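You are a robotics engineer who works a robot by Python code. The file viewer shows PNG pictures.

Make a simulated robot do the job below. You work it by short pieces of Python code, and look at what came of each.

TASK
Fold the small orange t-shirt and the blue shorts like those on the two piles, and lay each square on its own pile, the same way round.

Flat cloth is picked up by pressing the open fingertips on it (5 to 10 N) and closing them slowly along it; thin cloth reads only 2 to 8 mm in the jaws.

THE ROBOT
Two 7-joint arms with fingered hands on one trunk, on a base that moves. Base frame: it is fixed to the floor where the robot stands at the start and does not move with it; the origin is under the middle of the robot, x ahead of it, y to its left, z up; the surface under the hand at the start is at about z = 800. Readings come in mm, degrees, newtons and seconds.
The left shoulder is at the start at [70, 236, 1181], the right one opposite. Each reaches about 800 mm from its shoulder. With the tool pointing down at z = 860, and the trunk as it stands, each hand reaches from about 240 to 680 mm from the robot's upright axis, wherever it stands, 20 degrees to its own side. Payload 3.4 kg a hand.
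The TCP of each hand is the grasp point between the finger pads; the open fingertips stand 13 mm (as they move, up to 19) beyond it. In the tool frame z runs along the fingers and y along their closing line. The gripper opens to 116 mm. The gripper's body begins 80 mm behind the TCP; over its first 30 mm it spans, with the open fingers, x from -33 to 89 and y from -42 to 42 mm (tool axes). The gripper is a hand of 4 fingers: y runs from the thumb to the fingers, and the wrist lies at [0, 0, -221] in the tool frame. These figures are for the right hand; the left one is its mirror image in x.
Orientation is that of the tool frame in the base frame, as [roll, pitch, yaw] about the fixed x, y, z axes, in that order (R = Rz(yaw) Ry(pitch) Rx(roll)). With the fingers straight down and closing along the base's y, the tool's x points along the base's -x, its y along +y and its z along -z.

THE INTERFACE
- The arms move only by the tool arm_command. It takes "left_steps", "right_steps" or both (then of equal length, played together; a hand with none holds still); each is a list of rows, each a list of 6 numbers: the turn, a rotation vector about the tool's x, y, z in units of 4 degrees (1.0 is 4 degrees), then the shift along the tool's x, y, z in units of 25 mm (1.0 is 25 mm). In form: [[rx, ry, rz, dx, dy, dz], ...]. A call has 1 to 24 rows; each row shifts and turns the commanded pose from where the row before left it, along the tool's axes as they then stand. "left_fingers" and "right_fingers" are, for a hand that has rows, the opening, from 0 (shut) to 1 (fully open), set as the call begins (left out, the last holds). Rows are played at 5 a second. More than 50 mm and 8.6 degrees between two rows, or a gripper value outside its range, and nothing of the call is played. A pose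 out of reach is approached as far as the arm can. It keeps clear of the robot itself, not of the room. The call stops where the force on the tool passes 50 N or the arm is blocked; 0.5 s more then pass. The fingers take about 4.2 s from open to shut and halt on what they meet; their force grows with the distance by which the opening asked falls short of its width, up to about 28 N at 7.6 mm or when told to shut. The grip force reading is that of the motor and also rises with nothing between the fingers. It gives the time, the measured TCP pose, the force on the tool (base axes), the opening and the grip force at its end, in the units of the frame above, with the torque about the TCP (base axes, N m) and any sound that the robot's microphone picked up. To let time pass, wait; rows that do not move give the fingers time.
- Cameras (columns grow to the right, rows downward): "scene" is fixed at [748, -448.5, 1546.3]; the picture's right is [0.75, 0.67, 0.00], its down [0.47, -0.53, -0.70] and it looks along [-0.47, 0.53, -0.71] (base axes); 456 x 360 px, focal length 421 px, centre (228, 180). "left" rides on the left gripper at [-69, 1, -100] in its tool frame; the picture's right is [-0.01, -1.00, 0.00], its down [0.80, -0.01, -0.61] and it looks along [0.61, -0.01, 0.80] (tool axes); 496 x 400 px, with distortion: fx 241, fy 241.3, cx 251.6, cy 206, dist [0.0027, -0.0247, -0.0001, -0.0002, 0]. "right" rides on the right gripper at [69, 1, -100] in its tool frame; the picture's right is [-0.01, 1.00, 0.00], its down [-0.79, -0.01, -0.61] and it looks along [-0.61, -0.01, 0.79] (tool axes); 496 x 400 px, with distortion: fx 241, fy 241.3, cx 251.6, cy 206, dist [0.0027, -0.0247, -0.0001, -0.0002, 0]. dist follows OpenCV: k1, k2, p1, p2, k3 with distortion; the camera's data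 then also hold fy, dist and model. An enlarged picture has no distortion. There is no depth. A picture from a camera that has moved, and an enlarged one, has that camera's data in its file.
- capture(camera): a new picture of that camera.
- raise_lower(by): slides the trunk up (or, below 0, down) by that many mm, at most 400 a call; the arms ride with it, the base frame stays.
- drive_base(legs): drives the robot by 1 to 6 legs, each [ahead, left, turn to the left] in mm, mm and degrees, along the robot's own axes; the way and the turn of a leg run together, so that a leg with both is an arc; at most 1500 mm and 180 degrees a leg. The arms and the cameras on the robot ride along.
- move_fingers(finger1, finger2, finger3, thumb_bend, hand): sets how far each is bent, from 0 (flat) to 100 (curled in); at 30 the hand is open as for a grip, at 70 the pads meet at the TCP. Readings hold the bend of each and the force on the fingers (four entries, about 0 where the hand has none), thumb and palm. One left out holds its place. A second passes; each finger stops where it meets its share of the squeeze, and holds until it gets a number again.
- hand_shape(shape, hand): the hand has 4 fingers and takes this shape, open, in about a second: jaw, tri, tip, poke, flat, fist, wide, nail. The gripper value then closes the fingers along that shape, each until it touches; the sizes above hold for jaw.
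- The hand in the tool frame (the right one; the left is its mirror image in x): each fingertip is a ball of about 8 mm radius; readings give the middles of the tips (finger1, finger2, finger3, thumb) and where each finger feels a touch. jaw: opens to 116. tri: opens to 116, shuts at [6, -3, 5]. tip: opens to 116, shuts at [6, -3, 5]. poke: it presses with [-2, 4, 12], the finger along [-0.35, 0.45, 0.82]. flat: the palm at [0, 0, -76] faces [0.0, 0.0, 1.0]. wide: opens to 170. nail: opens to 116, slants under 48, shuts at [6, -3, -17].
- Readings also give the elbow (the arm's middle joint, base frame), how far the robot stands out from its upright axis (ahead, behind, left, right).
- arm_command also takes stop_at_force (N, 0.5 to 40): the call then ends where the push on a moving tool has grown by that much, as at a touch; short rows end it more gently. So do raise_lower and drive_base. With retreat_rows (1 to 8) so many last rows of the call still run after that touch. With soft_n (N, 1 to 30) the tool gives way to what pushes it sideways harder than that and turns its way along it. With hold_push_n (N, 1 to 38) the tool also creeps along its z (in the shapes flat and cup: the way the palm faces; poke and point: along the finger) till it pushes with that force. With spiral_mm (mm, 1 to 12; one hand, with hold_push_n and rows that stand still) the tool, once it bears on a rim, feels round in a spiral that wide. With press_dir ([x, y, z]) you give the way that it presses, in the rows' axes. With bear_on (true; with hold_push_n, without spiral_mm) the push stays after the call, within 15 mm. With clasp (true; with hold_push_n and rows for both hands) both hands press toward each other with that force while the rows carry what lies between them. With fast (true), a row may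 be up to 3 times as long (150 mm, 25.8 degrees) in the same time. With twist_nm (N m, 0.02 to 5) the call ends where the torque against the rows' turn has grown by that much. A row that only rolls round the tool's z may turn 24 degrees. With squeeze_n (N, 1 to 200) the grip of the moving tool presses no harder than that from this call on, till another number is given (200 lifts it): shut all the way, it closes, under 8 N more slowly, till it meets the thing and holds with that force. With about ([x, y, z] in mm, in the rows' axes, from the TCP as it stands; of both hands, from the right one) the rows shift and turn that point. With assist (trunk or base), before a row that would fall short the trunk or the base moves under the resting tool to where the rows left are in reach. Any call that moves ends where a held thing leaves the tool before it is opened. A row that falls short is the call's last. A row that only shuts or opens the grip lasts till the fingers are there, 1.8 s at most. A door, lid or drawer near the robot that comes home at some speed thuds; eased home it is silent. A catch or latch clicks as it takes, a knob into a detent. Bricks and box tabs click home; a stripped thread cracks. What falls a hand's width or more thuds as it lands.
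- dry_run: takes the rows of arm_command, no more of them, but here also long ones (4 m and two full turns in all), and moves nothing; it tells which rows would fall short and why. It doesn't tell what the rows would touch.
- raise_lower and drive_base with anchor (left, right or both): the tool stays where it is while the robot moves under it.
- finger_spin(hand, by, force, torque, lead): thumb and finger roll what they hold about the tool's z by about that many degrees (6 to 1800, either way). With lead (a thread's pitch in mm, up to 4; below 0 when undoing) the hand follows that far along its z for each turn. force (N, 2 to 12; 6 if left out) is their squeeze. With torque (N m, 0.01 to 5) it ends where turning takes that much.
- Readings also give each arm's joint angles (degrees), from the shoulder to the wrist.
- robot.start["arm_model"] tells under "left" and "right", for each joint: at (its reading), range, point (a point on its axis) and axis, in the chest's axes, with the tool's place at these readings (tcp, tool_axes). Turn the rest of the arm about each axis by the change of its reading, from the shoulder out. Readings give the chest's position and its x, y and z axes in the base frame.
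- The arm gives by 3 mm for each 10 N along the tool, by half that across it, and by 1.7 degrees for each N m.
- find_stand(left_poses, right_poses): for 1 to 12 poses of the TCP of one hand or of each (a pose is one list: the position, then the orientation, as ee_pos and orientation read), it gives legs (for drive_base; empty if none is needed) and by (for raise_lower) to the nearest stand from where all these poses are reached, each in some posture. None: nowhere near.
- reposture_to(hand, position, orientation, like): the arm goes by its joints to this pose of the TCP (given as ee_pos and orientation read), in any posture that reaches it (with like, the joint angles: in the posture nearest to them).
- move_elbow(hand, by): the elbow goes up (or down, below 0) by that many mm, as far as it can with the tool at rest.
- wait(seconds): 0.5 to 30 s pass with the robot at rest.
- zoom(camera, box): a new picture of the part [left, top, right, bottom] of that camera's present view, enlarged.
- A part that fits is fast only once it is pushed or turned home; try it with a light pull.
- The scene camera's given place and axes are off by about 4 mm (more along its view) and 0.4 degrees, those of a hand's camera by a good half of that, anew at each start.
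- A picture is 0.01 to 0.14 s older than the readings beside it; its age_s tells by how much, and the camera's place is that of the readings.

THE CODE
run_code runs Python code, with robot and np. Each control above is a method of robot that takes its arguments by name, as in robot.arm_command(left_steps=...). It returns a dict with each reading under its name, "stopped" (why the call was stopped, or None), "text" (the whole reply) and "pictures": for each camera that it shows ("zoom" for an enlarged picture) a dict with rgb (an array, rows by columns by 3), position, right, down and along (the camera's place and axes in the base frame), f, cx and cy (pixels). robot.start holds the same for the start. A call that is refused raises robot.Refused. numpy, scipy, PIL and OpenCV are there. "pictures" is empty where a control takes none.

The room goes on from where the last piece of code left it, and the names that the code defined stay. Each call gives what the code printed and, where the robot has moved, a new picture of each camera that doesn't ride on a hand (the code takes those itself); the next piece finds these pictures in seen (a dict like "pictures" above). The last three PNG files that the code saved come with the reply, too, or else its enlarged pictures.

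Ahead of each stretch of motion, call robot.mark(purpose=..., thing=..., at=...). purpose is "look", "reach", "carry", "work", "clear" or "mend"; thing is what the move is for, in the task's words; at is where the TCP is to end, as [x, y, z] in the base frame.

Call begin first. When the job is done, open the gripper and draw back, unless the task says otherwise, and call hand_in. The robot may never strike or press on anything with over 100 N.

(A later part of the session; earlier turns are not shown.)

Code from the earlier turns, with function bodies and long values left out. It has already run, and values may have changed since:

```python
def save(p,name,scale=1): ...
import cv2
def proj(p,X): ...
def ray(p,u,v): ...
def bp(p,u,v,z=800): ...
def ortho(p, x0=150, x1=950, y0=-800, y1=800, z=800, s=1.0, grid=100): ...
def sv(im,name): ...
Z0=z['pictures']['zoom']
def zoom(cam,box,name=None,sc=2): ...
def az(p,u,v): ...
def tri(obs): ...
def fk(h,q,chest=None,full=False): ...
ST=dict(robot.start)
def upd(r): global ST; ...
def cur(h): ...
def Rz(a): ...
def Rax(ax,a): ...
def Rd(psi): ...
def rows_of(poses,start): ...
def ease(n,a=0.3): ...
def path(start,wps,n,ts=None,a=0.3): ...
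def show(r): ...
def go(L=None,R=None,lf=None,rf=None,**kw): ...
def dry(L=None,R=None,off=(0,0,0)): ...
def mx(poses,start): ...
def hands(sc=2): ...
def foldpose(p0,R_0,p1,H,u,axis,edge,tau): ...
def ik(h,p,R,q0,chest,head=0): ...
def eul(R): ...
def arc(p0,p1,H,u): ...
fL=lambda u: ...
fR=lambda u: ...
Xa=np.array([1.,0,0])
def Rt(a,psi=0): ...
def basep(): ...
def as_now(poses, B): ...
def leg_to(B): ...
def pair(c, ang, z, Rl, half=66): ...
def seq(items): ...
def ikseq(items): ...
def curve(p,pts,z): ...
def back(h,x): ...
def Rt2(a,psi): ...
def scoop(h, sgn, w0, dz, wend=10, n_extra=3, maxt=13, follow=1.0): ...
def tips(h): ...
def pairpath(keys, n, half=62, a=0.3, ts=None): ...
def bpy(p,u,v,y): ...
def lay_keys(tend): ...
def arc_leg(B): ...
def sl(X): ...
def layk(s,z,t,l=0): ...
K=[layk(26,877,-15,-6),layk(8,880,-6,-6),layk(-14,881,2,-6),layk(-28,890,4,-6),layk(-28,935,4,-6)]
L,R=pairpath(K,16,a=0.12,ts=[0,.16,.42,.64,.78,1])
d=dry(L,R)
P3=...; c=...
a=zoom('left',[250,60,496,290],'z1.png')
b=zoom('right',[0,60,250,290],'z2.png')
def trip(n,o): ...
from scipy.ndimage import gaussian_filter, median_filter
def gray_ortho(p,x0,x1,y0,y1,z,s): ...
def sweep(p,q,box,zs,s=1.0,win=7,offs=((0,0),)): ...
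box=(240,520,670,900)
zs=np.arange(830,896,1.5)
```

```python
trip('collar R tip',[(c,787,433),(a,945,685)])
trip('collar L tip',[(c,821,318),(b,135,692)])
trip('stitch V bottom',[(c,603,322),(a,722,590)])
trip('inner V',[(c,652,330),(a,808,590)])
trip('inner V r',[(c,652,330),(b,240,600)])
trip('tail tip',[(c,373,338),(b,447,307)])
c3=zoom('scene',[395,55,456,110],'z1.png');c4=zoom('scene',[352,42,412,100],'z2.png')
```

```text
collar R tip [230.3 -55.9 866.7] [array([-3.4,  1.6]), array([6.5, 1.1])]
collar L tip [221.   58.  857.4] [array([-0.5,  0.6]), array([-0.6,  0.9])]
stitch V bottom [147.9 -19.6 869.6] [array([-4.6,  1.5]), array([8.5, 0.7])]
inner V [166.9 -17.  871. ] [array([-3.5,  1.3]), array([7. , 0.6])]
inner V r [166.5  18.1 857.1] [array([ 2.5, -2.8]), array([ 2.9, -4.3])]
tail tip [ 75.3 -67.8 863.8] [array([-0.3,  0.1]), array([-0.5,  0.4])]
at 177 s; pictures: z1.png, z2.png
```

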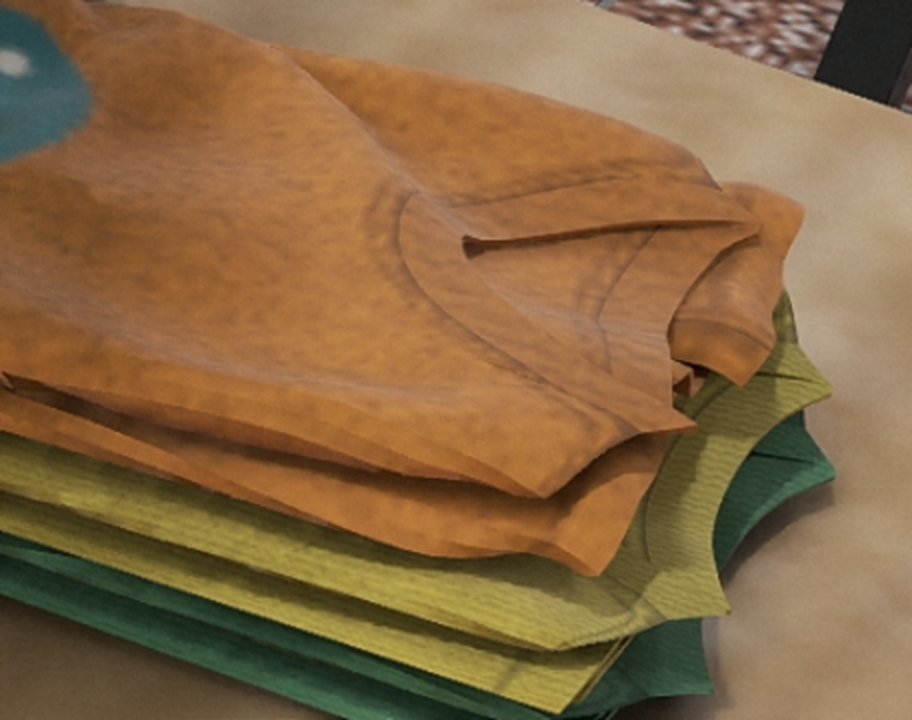

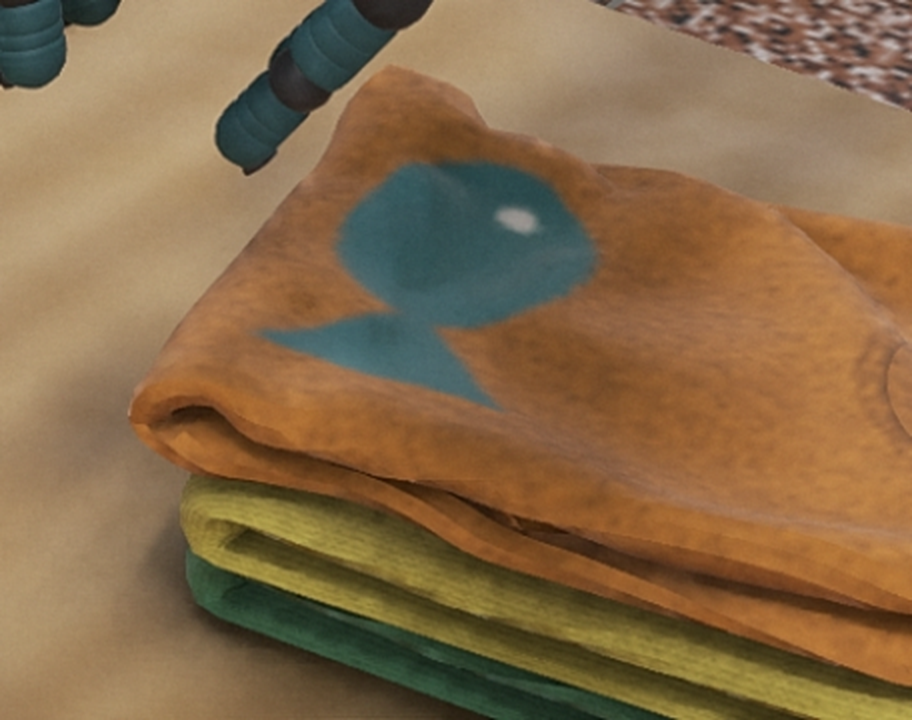

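```python
robot.mark(purpose='work',thing='orange t-shirt: smooth it on the pile',at=[385,840,866])
K=[layk(30,915,2,-6),layk(66,884,0,-6),layk(76,866,0,-6),layk(94,864.5,0,-6),layk(112,864.5,0,-6)]
L,R=pairpath(K,14,a=0.2,ts=[0,.25,.47,.64,.82,1])
d=dry(L,R)
if 'every row' in d['text']:
    r=go(L,R)
    P3=hands();c=zoom('scene',[346,30,456,125],'z3.png')
```

```text
every row is in reach
t 180.2 stopped None base [-36.5, 584.3, 7.2] chest [-31.0, 587.4, 1202.6]
  left [369.6, 838.4, 865.7] [179.9, 0.1, -81.3] F [-2.0, -0.4, 2.8] w 37.8 gf 0.3 q [95.4, 49.6, -117.2, 110.0, -94.8, 67.2, 62.1]
  right [388.1, 716.0, 865.1] [-179.9, 0.1, -81.3] F [-1.8, -0.1, 2.5] w 40.4 gf 0.1 q [85.7, -1.3, -106.1, 75.7, -90.4, 73.2, 76.1]
   > left joints allow a turn about the tool's z of: [230.0, -110.0]
   > right joints allow a turn about the tool's z of: [90.0, -240.0]
at 182 s; pictures: scene, left.png, right.png, z3.png
```

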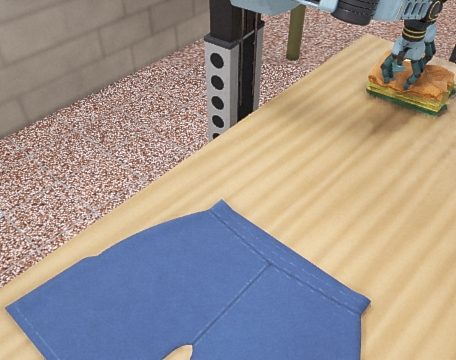

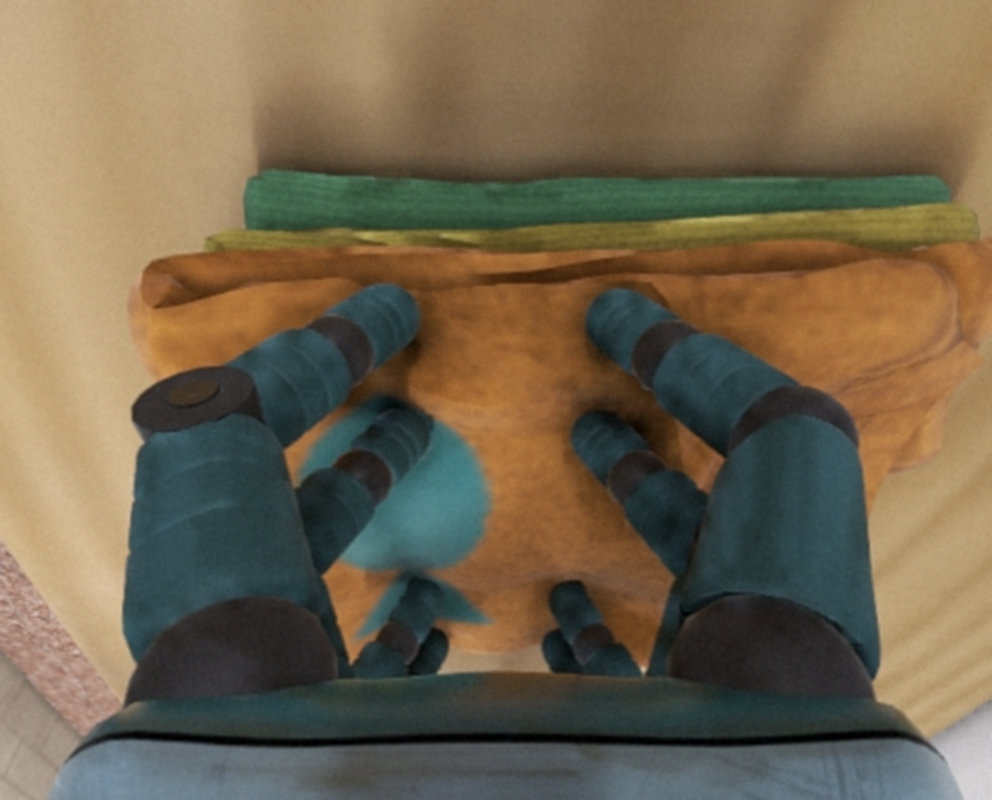

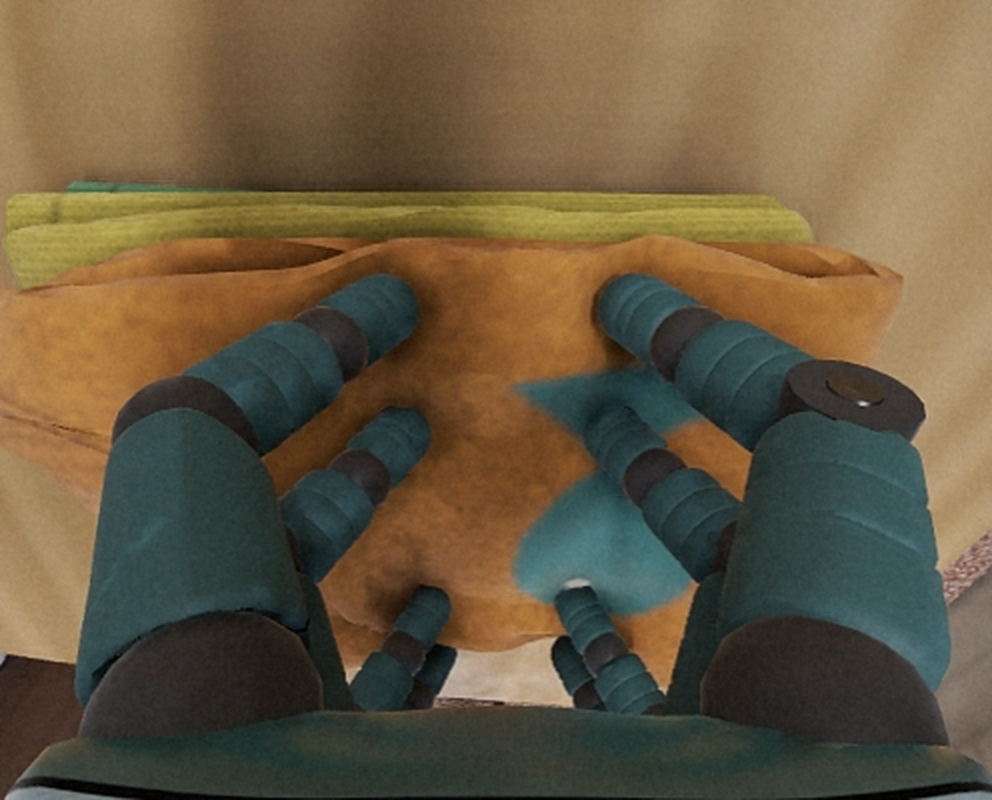

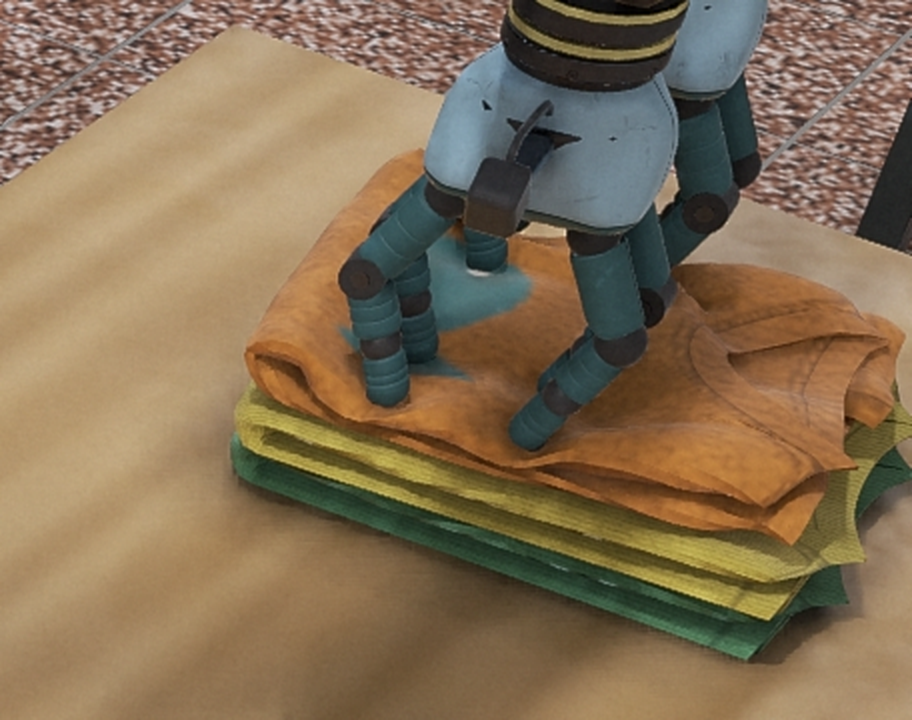

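```python
robot.mark(purpose='clear',thing='orange t-shirt',at=[385,840,1000])
L,R=pairpath([layk(112,900,0,-6),layk(115,1000,0,-10)],8,a=0.3)
d=dry(L,R)
if 'every row' in d['text']:
    r=go(L,R)
    P3=hands();c=zoom('scene',[346,35,456,125],'z3.png')
```

```text
every row is in reach
t 184.0 stopped None base [-36.5, 584.3, 7.2] chest [-29.4, 587.8, 1201.3]
  left [374.9, 835.5, 998.6] [179.9, -0.1, -81.8] F [-0.2, 0.4, 0.4] w 40.3 gf 0.1 q [109.6, 52.8, -108.8, 113.6, -80.4, 82.6, 59.2]
  right [392.9, 712.7, 998.7] [180.0, 0.1, -81.9] F [-0.1, -0.2, -0.5] w 39.9 gf 0.1 q [98.2, 2.3, -95.7, 80.8, -81.2, 85.9, 76.7]
   > left joints allow a turn about the tool's z of: [230.0, -110.0]
   > right joints allow a turn about the tool's z of: [100.0, -240.0]
at 184 s; pictures: scene, left.png, right.png, z3.png
```

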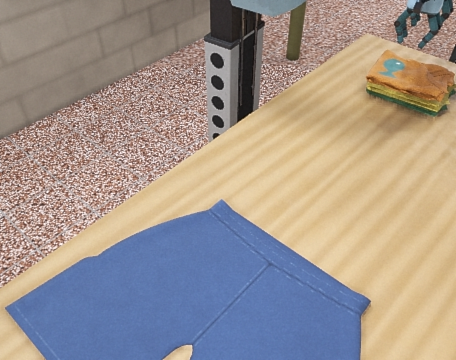

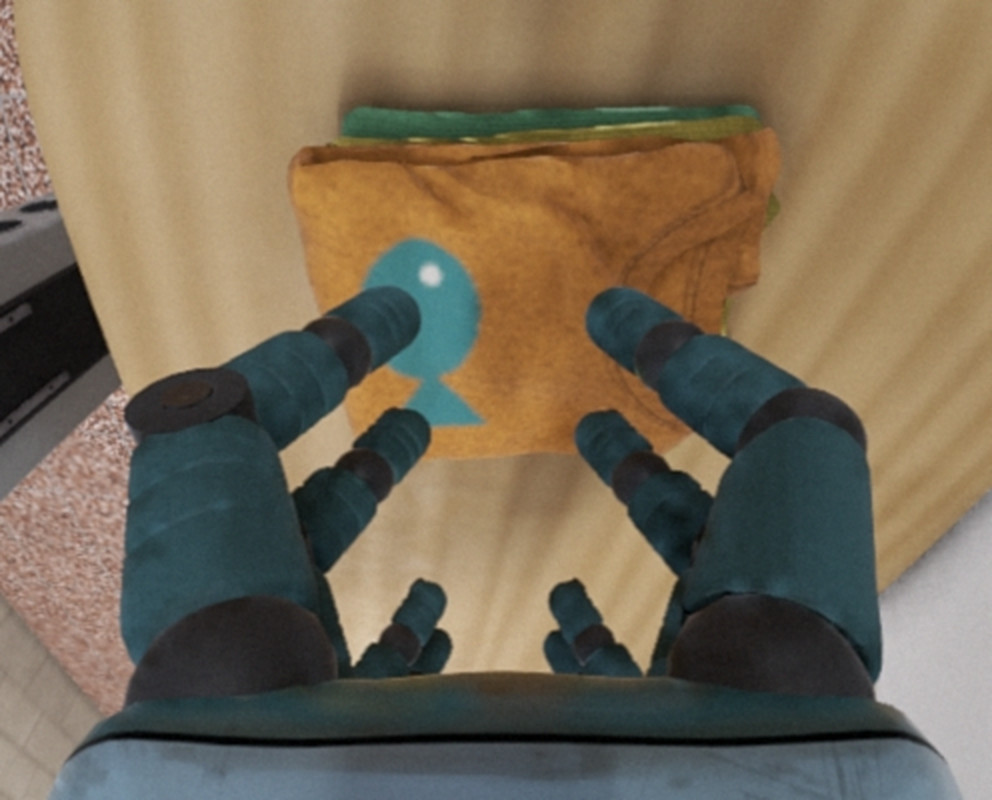

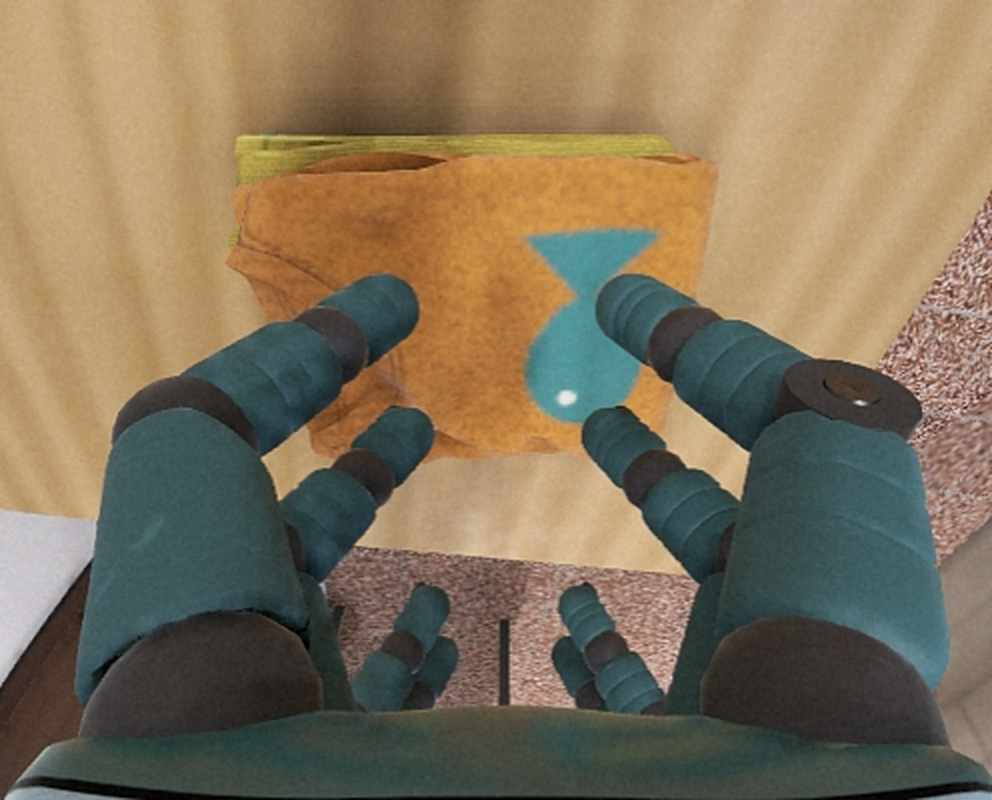

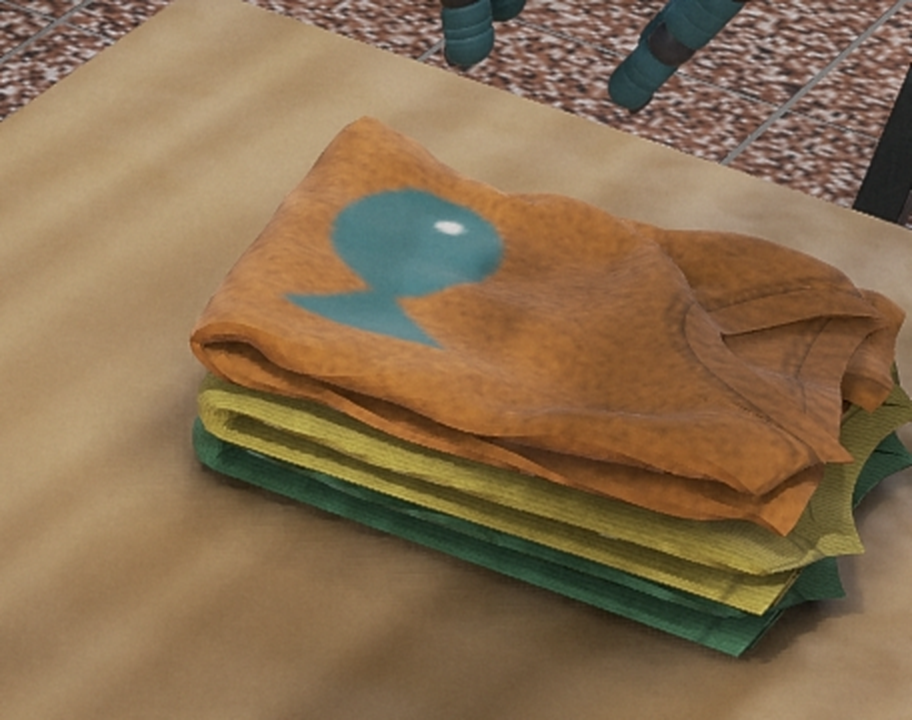

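```python
trip('yellow hem R (was 230.7,-107,820)',[(P3['right'],237,136),(c,765,613)])
print('green hem corner',bp(c,738/2,656/2,800),'was',bp(Z0,670/2,602/2,800))
trip('orange collar R',[(P3['right'],226,263),(c,851,461)])
trip('orange fold R',[(P3['right'],716,163),(c,192,340)])
trip('orange fold L',[(P3['left'],289,165),(c,360,119)])
trip('eye',[(P3['left'],430,274),(P3['right'],566,398)])
trip('tail tip',[(P3['left'],487,424),(P3['right'],524,238)])
trip('tail tip2',[(c,283,296),(P3['right'],662,229)])
trip('orange hem L',[(P3['left'],775,130),(c,906,315)])
```

```text
yellow hem R (was 230.7,-107,820) [ 253.5 -106.   820.3] [array([-2.,  1.]), array([-3.4,  0.7])]
green hem corner [533.1 701.4 800. ] was [515.3 697.1 800. ]
orange collar R [259.  -53.9 858.2] [array([-1. ,  0.7]), array([-1.7,  0.6])]
orange fold R [ 24.1 -97.2 855.6] [array([-6.5, -0.4]), array([-5.9, -4.5])]
orange fold L [ 27.9  79.7 868.7] [array([ 5.5, -0.4]), array([-4.4, -3.4])]
eye [ 79.4  28.7 864. ] [array([ 0.2, -0. ]), array([0.1, 0. ])]
tail tip [106.2 -67.  865.5] [array([-0.2,  0. ]), array([-0.3,  0. ])]
tail tip2 [ 47.4 -71.7 868.9] [array([-6.1, -3.8]), array([-6.1, -0.2])]
orange hem L [248.4  91.6 840.7] [array([ 5.6, -0.9]), array([-6.6,  1.1])]
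at 184 s; pictures: none, as the robot has not moved
```

```python
robot.mark(purpose='reach',thing='blue shorts',at=[330,-400,900])
r=show(robot.drive_base(legs=[arc_leg((-35,-210,0))]))
P4=hands()
```

```text
t 188.8 stopped None base [-28.7, -229.1, -0.4] chest [-31.1, -227.2, 1201.4]
  left [402.5, -35.3, 999.0] [179.9, -0.1, -89.4] F [-0.2, 0.1, 0.0] w 40.3 gf 0.1 q [109.6, 52.8, -108.8, 113.6, -80.4, 82.6, 59.3]
  right [404.3, -158.8, 999.2] [-180.0, 0.1, -89.5] F [-0.6, 0.4, 0.1] w 39.9 gf 0.0 q [98.2, 2.2, -95.6, 80.6, -81.2, 86.0, 76.6]
at 189 s; pictures: scene, left.png, right.png
```

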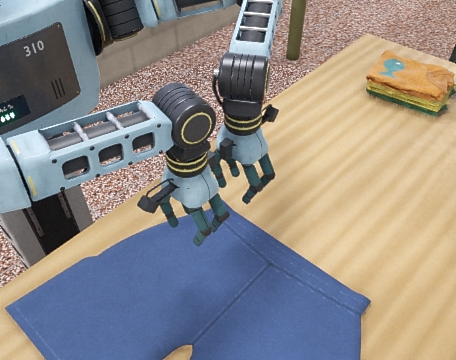

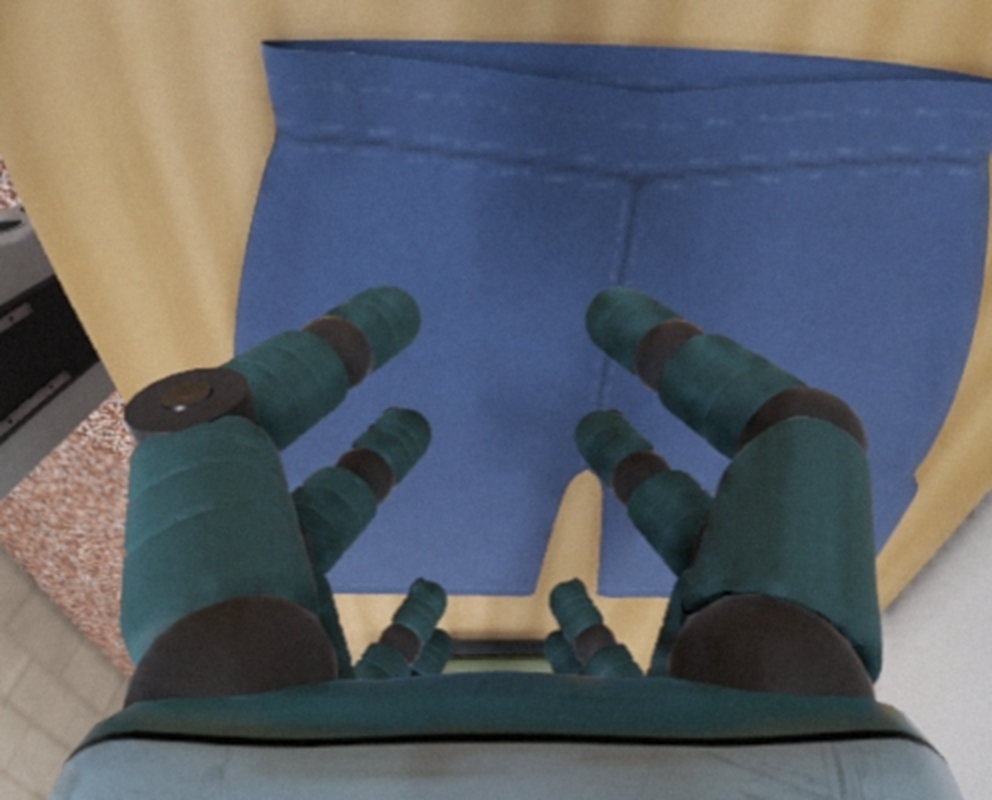

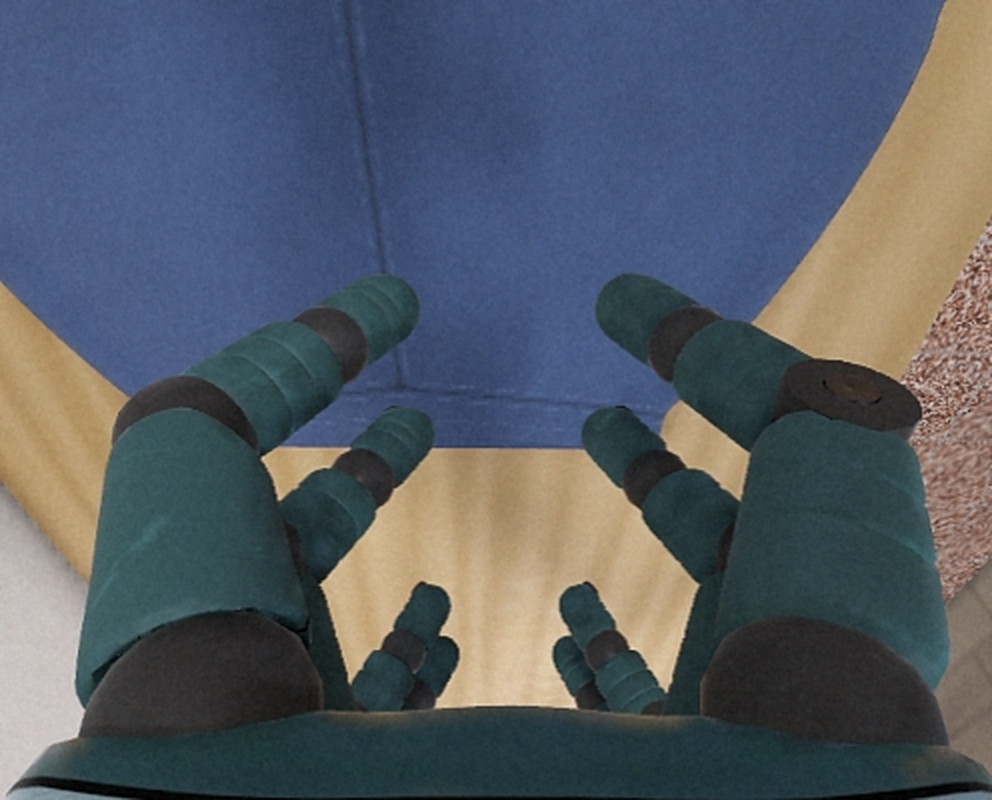

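```python
print(bp(P4['left'],490/2,655/2,800),bp(P4['left'],490/2,640/2,800))
Q=Rax(Xa,-37)*Rd(90);tcp=np.array([420,-540,1170])-Q.apply([69,1,-100]);print(tcp)
robot.mark(purpose='look',thing='pile of shorts',at=[float(v) for v in tcp])
R=path(cur('right'),[(tcp,Q)],15)
print(mx(R,cur('right')))
d=dry(None,R)
if 'every row' in d['text']:
    r=go(None,R,rf=1.0)
    P5=hands()
    sv(ortho(P5['right'],100,880,-1100,-300,z=830,s=1.2,grid=50),'z1.png')
```

```text
[ 395.7 -586.1  800. ] [ 395.7 -548.1  800. ]
[ 421.  -545.1 1048.6]
(np.float64(3.2), np.float64(33.2))
every row is in reach
t 192.9 stopped None base [-28.7, -229.2, -0.4] chest [-31.3, -228.0, 1201.8]
  left [402.6, -35.7, 999.0] [179.9, -0.1, -89.4] F [-0.2, -0.3, 0.4] w 40.3 gf 0.0 q [109.6, 52.8, -108.8, 113.5, -80.4, 82.6, 59.2]
  right [420.9, -544.9, 1048.9] [-180.0, -37.0, -89.9] F [-0.7, -0.6, 1.8] w 115.4 gf 0.0 q [117.0, 45.0, -117.7, 107.4, -95.2, 107.9, 54.6]
   > right joints allow a turn about the tool's z of: [110.0, -220.0]
at 193 s; pictures: scene, left.png, right.png, z1.png
```

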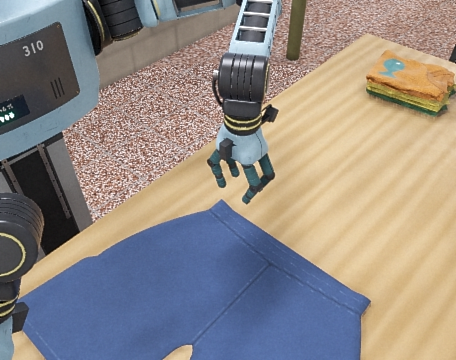

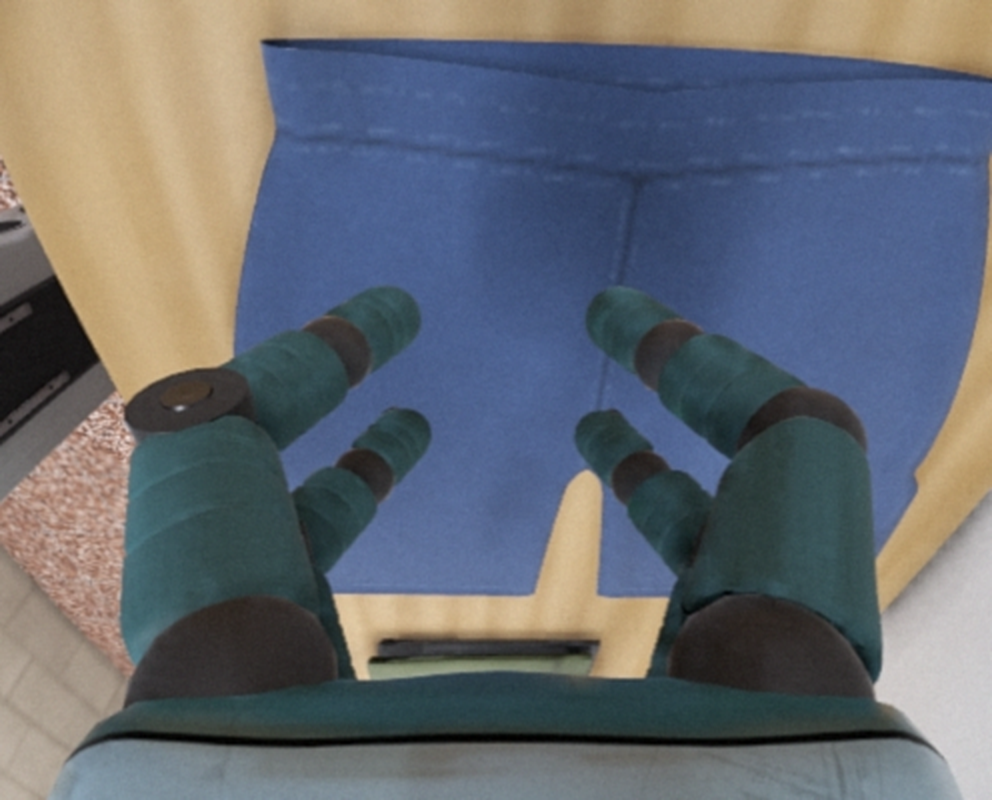

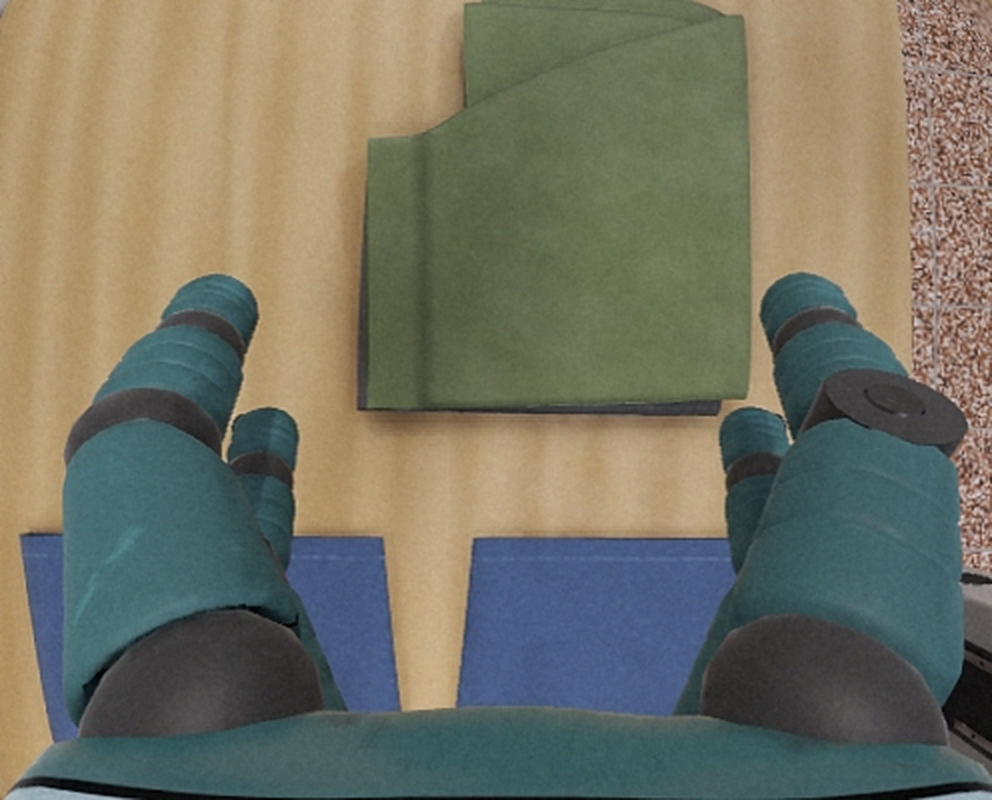

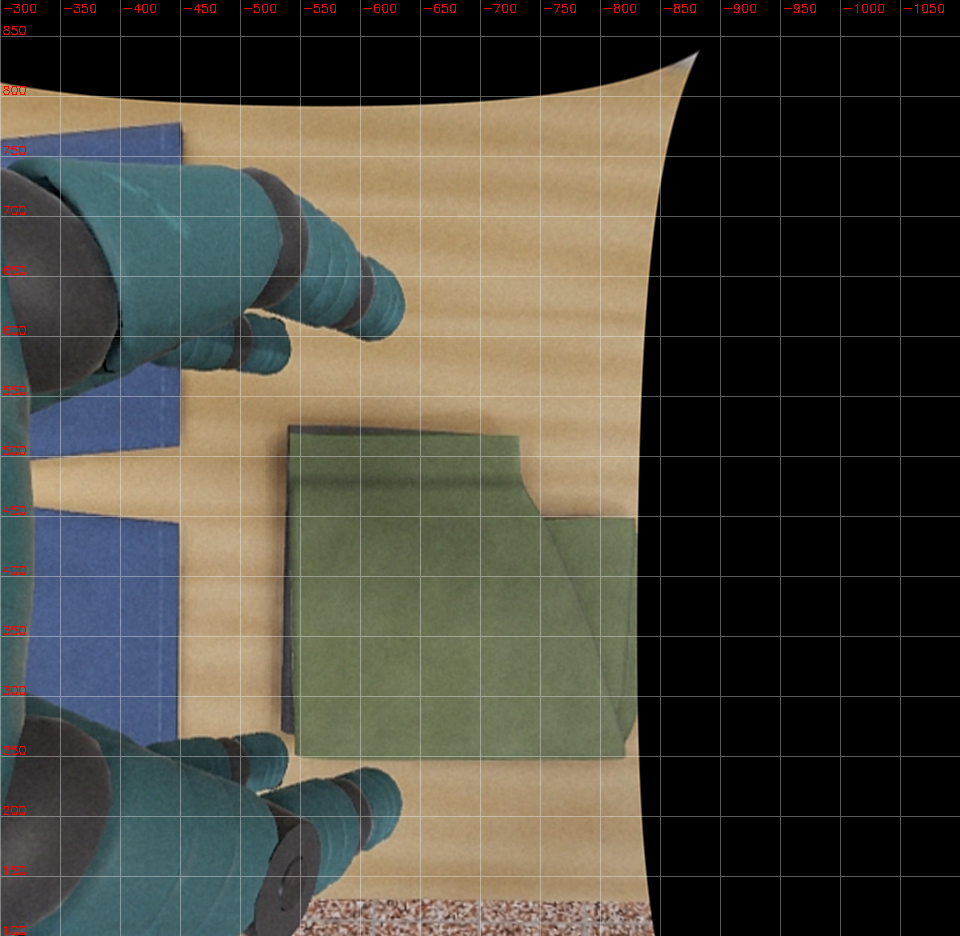

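```python
P6=hands()
import inspect
print(cur('left'),cur('right'),basep())
```

```text
(array([402.6, -35.7, 999. ]), Rotation.from_matrix(array([[ 0., -1., -0.],
                            [-1., -0., -0.],
                            [ 0.,  0., -1.]]))) (array([ 420.9, -544.9, 1048.9]), Rotation.from_matrix(array([[ 0. , -1. ,  0. ],
                            [-0.8, -0. , -0.6],
                            [ 0.6,  0. , -0.8]]))) (-28.7, -229.2, -0.4, 1201.8)
at 193 s; pictures: left.png, right.png
```

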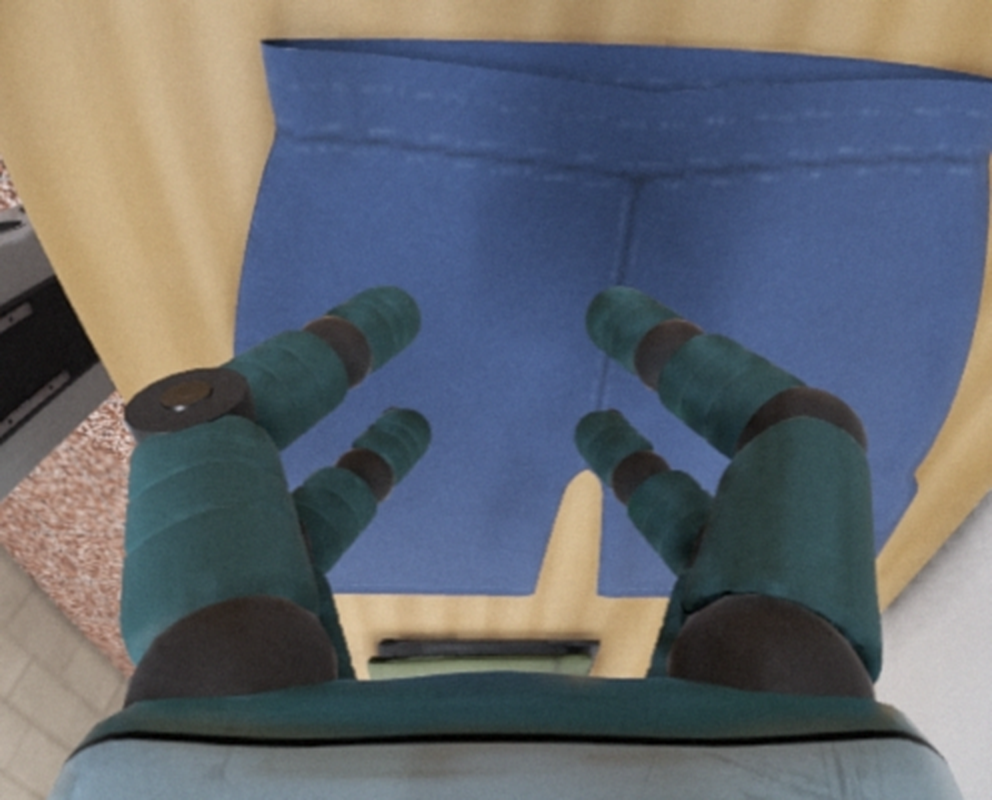

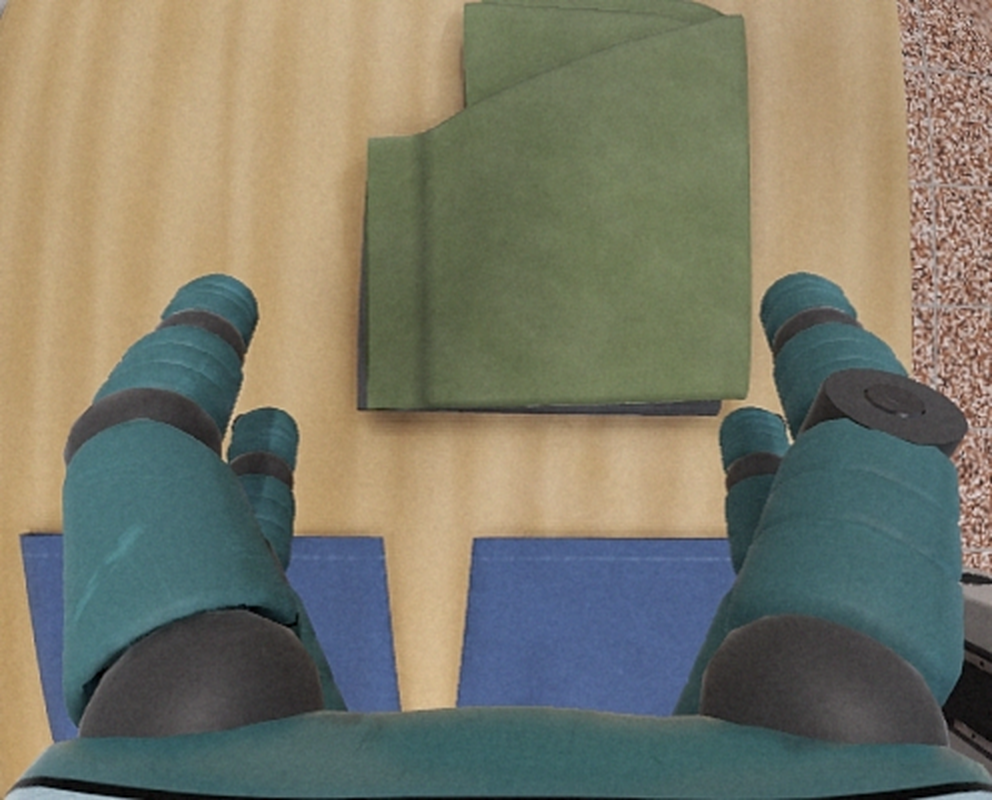

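```python
Zl=zoom('left',[175,300,315,350],'zl.png')
Zr=zoom('right',[165,0,395,220],'zr.png')
Zr2=zoom('right',[215,0,385,70],'zr2.png')
print(Zl['rgb'].shape,Zr['rgb'].shape,Zr2['rgb'].shape)
```

```text
(394, 496, 3) (394, 496, 3) (394, 496, 3)
at 193 s; pictures: zl.png, zr.png, zr2.png
```

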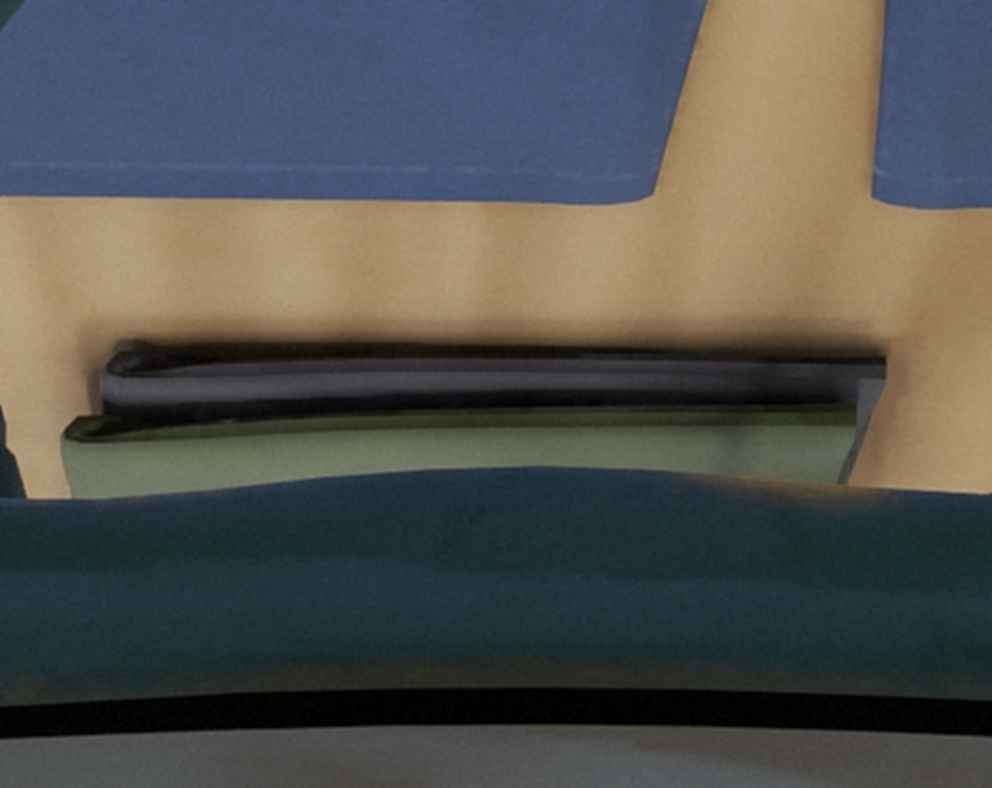

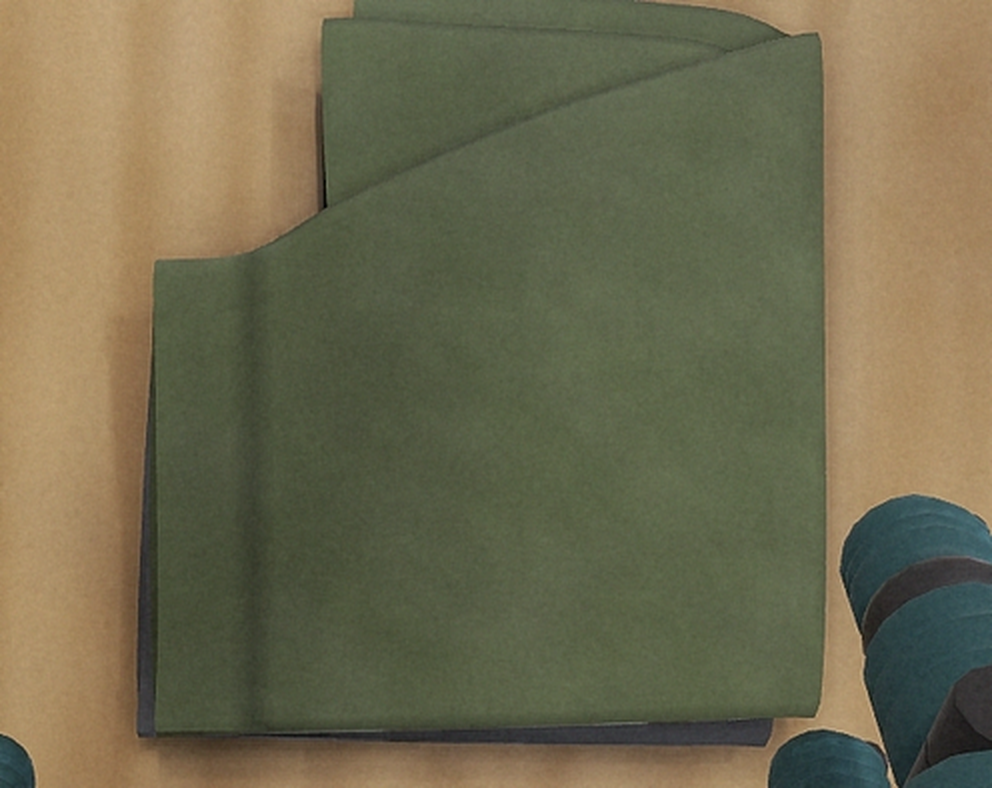

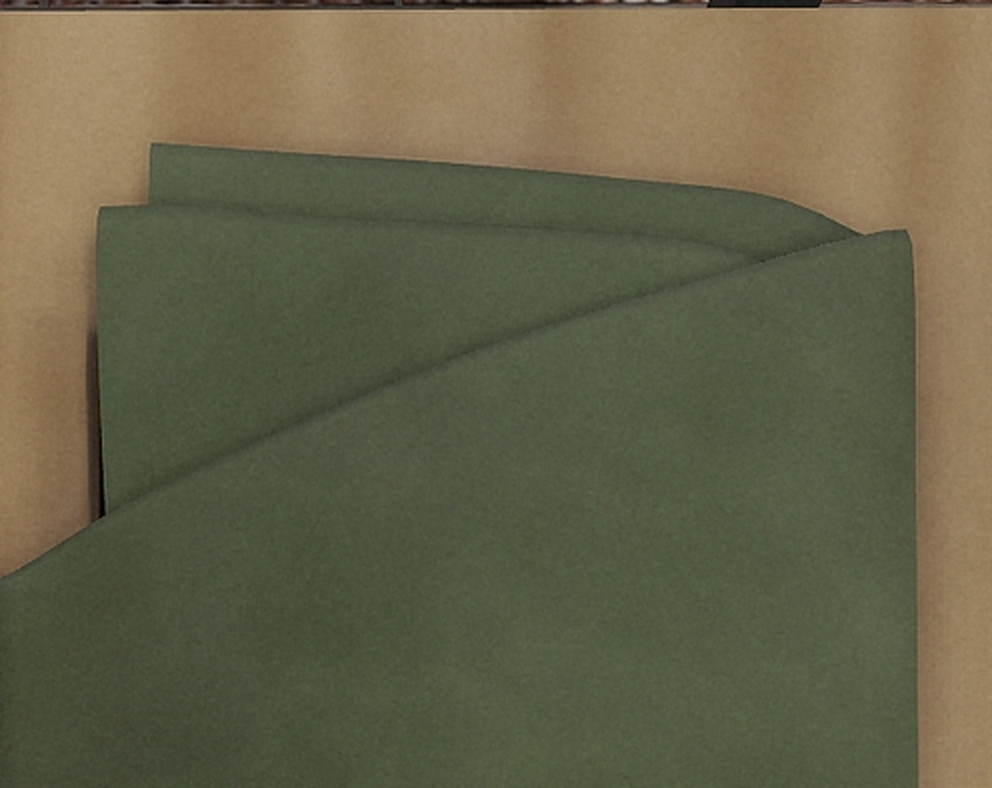

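```python
for nm,a,b in [('green near',(63,437),(820,716)),('green far',(857,425),(157,731)),('grey far',(886,378),(137,737)),('grey near',(101,377),(768,745))]:
    print(nm,tri([(Zl,a[0]/2,a[1]/2),(Zr,b[0]/2,b[1]/2)]))
print('table end',bp(Zr2,50,4.5),bp(Zr2,450,4))
print('grey base',bp(Zl,886/2,358/2),bp(Zl,125/2,350/2))
for z in (820,830,840,850):
    print(z,[np.round(bp(Zr,u/2,v/2,z)[:2]) for u,v in [(157,731),(820,716),(820,35),(156,261),(250,255),(323,19),(327,207)]],[np.round(bp(Zr2,u/2,v/2,z)[:2]) for u,v in [(151,144),(98,208),(770,197)]])
print(Zl['position'],Zr['position'])
```

```text
green near (array([ 250.9, -546.4,  830.1]), [array([-2.7,  1.1]), array([-2.4,  0. ])])
green far (array([ 518.1, -542.3,  825. ]), [array([1.2, 0.3]), array([ 1.1, -0.1])])
grey far (array([ 530.4, -539.9,  810.4]), [array([2. , 0.5]), array([ 1.7, -0.1])])
grey near (array([ 263.6, -534.5,  815.1]), [array([-0.3,  0. ]), array([-0.2,  0. ])])
table end [ 449.6 -908.1  800. ] [ 235.1 -905.5  800. ]
grey base [ 531.5 -545.9  800. ] [ 267.4 -545.7  800. ]
820 [array([ 520., -542.]), array([ 244., -547.]), array([ 243., -829.]), array([ 519., -738.]), array([ 480., -740.]), array([ 449., -838.]), array([ 448., -760.])] [array([ 435., -854.]), array([ 449., -838.]), array([ 278., -838.])]
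830 [array([ 518., -542.]), array([ 249., -546.]), array([ 248., -820.]), array([ 516., -733.]), array([ 478., -735.]), array([ 448., -829.]), array([ 447., -754.])] [array([ 435., -845.]), array([ 448., -829.]), array([ 282., -830.])]
840 [array([ 515., -542.]), array([ 254., -546.]), array([ 253., -812.]), array([ 514., -727.]), array([ 477., -729.]), array([ 447., -821.]), array([ 446., -747.])] [array([ 434., -836.]), array([ 447., -821.]), array([ 286., -821.])]
850 [array([ 512., -542.]), array([ 259., -546.]), array([ 258., -804.]), array([ 511., -721.]), array([ 475., -723.]), array([ 446., -812.]), array([ 445., -741.])] [array([ 434., -827.]), array([ 446., -812.]), array([ 290., -813.])]
[ 401.7   34.  1099.5] [ 420.1 -540.  1171.2]
at 193 s; pictures: none, as the robot has not moved
```

```python
Sc=robot.capture(camera='scene')['pictures']['scene']
for nm,p in (('ol.png',P6['left']),('or.png',P6['right']),('os.png',Sc)):
    sv(ortho(p,100,880,-600,120,803,1.3,50),nm)
```

```text
at 193 s; pictures: ol.png, or.png, os.png
```

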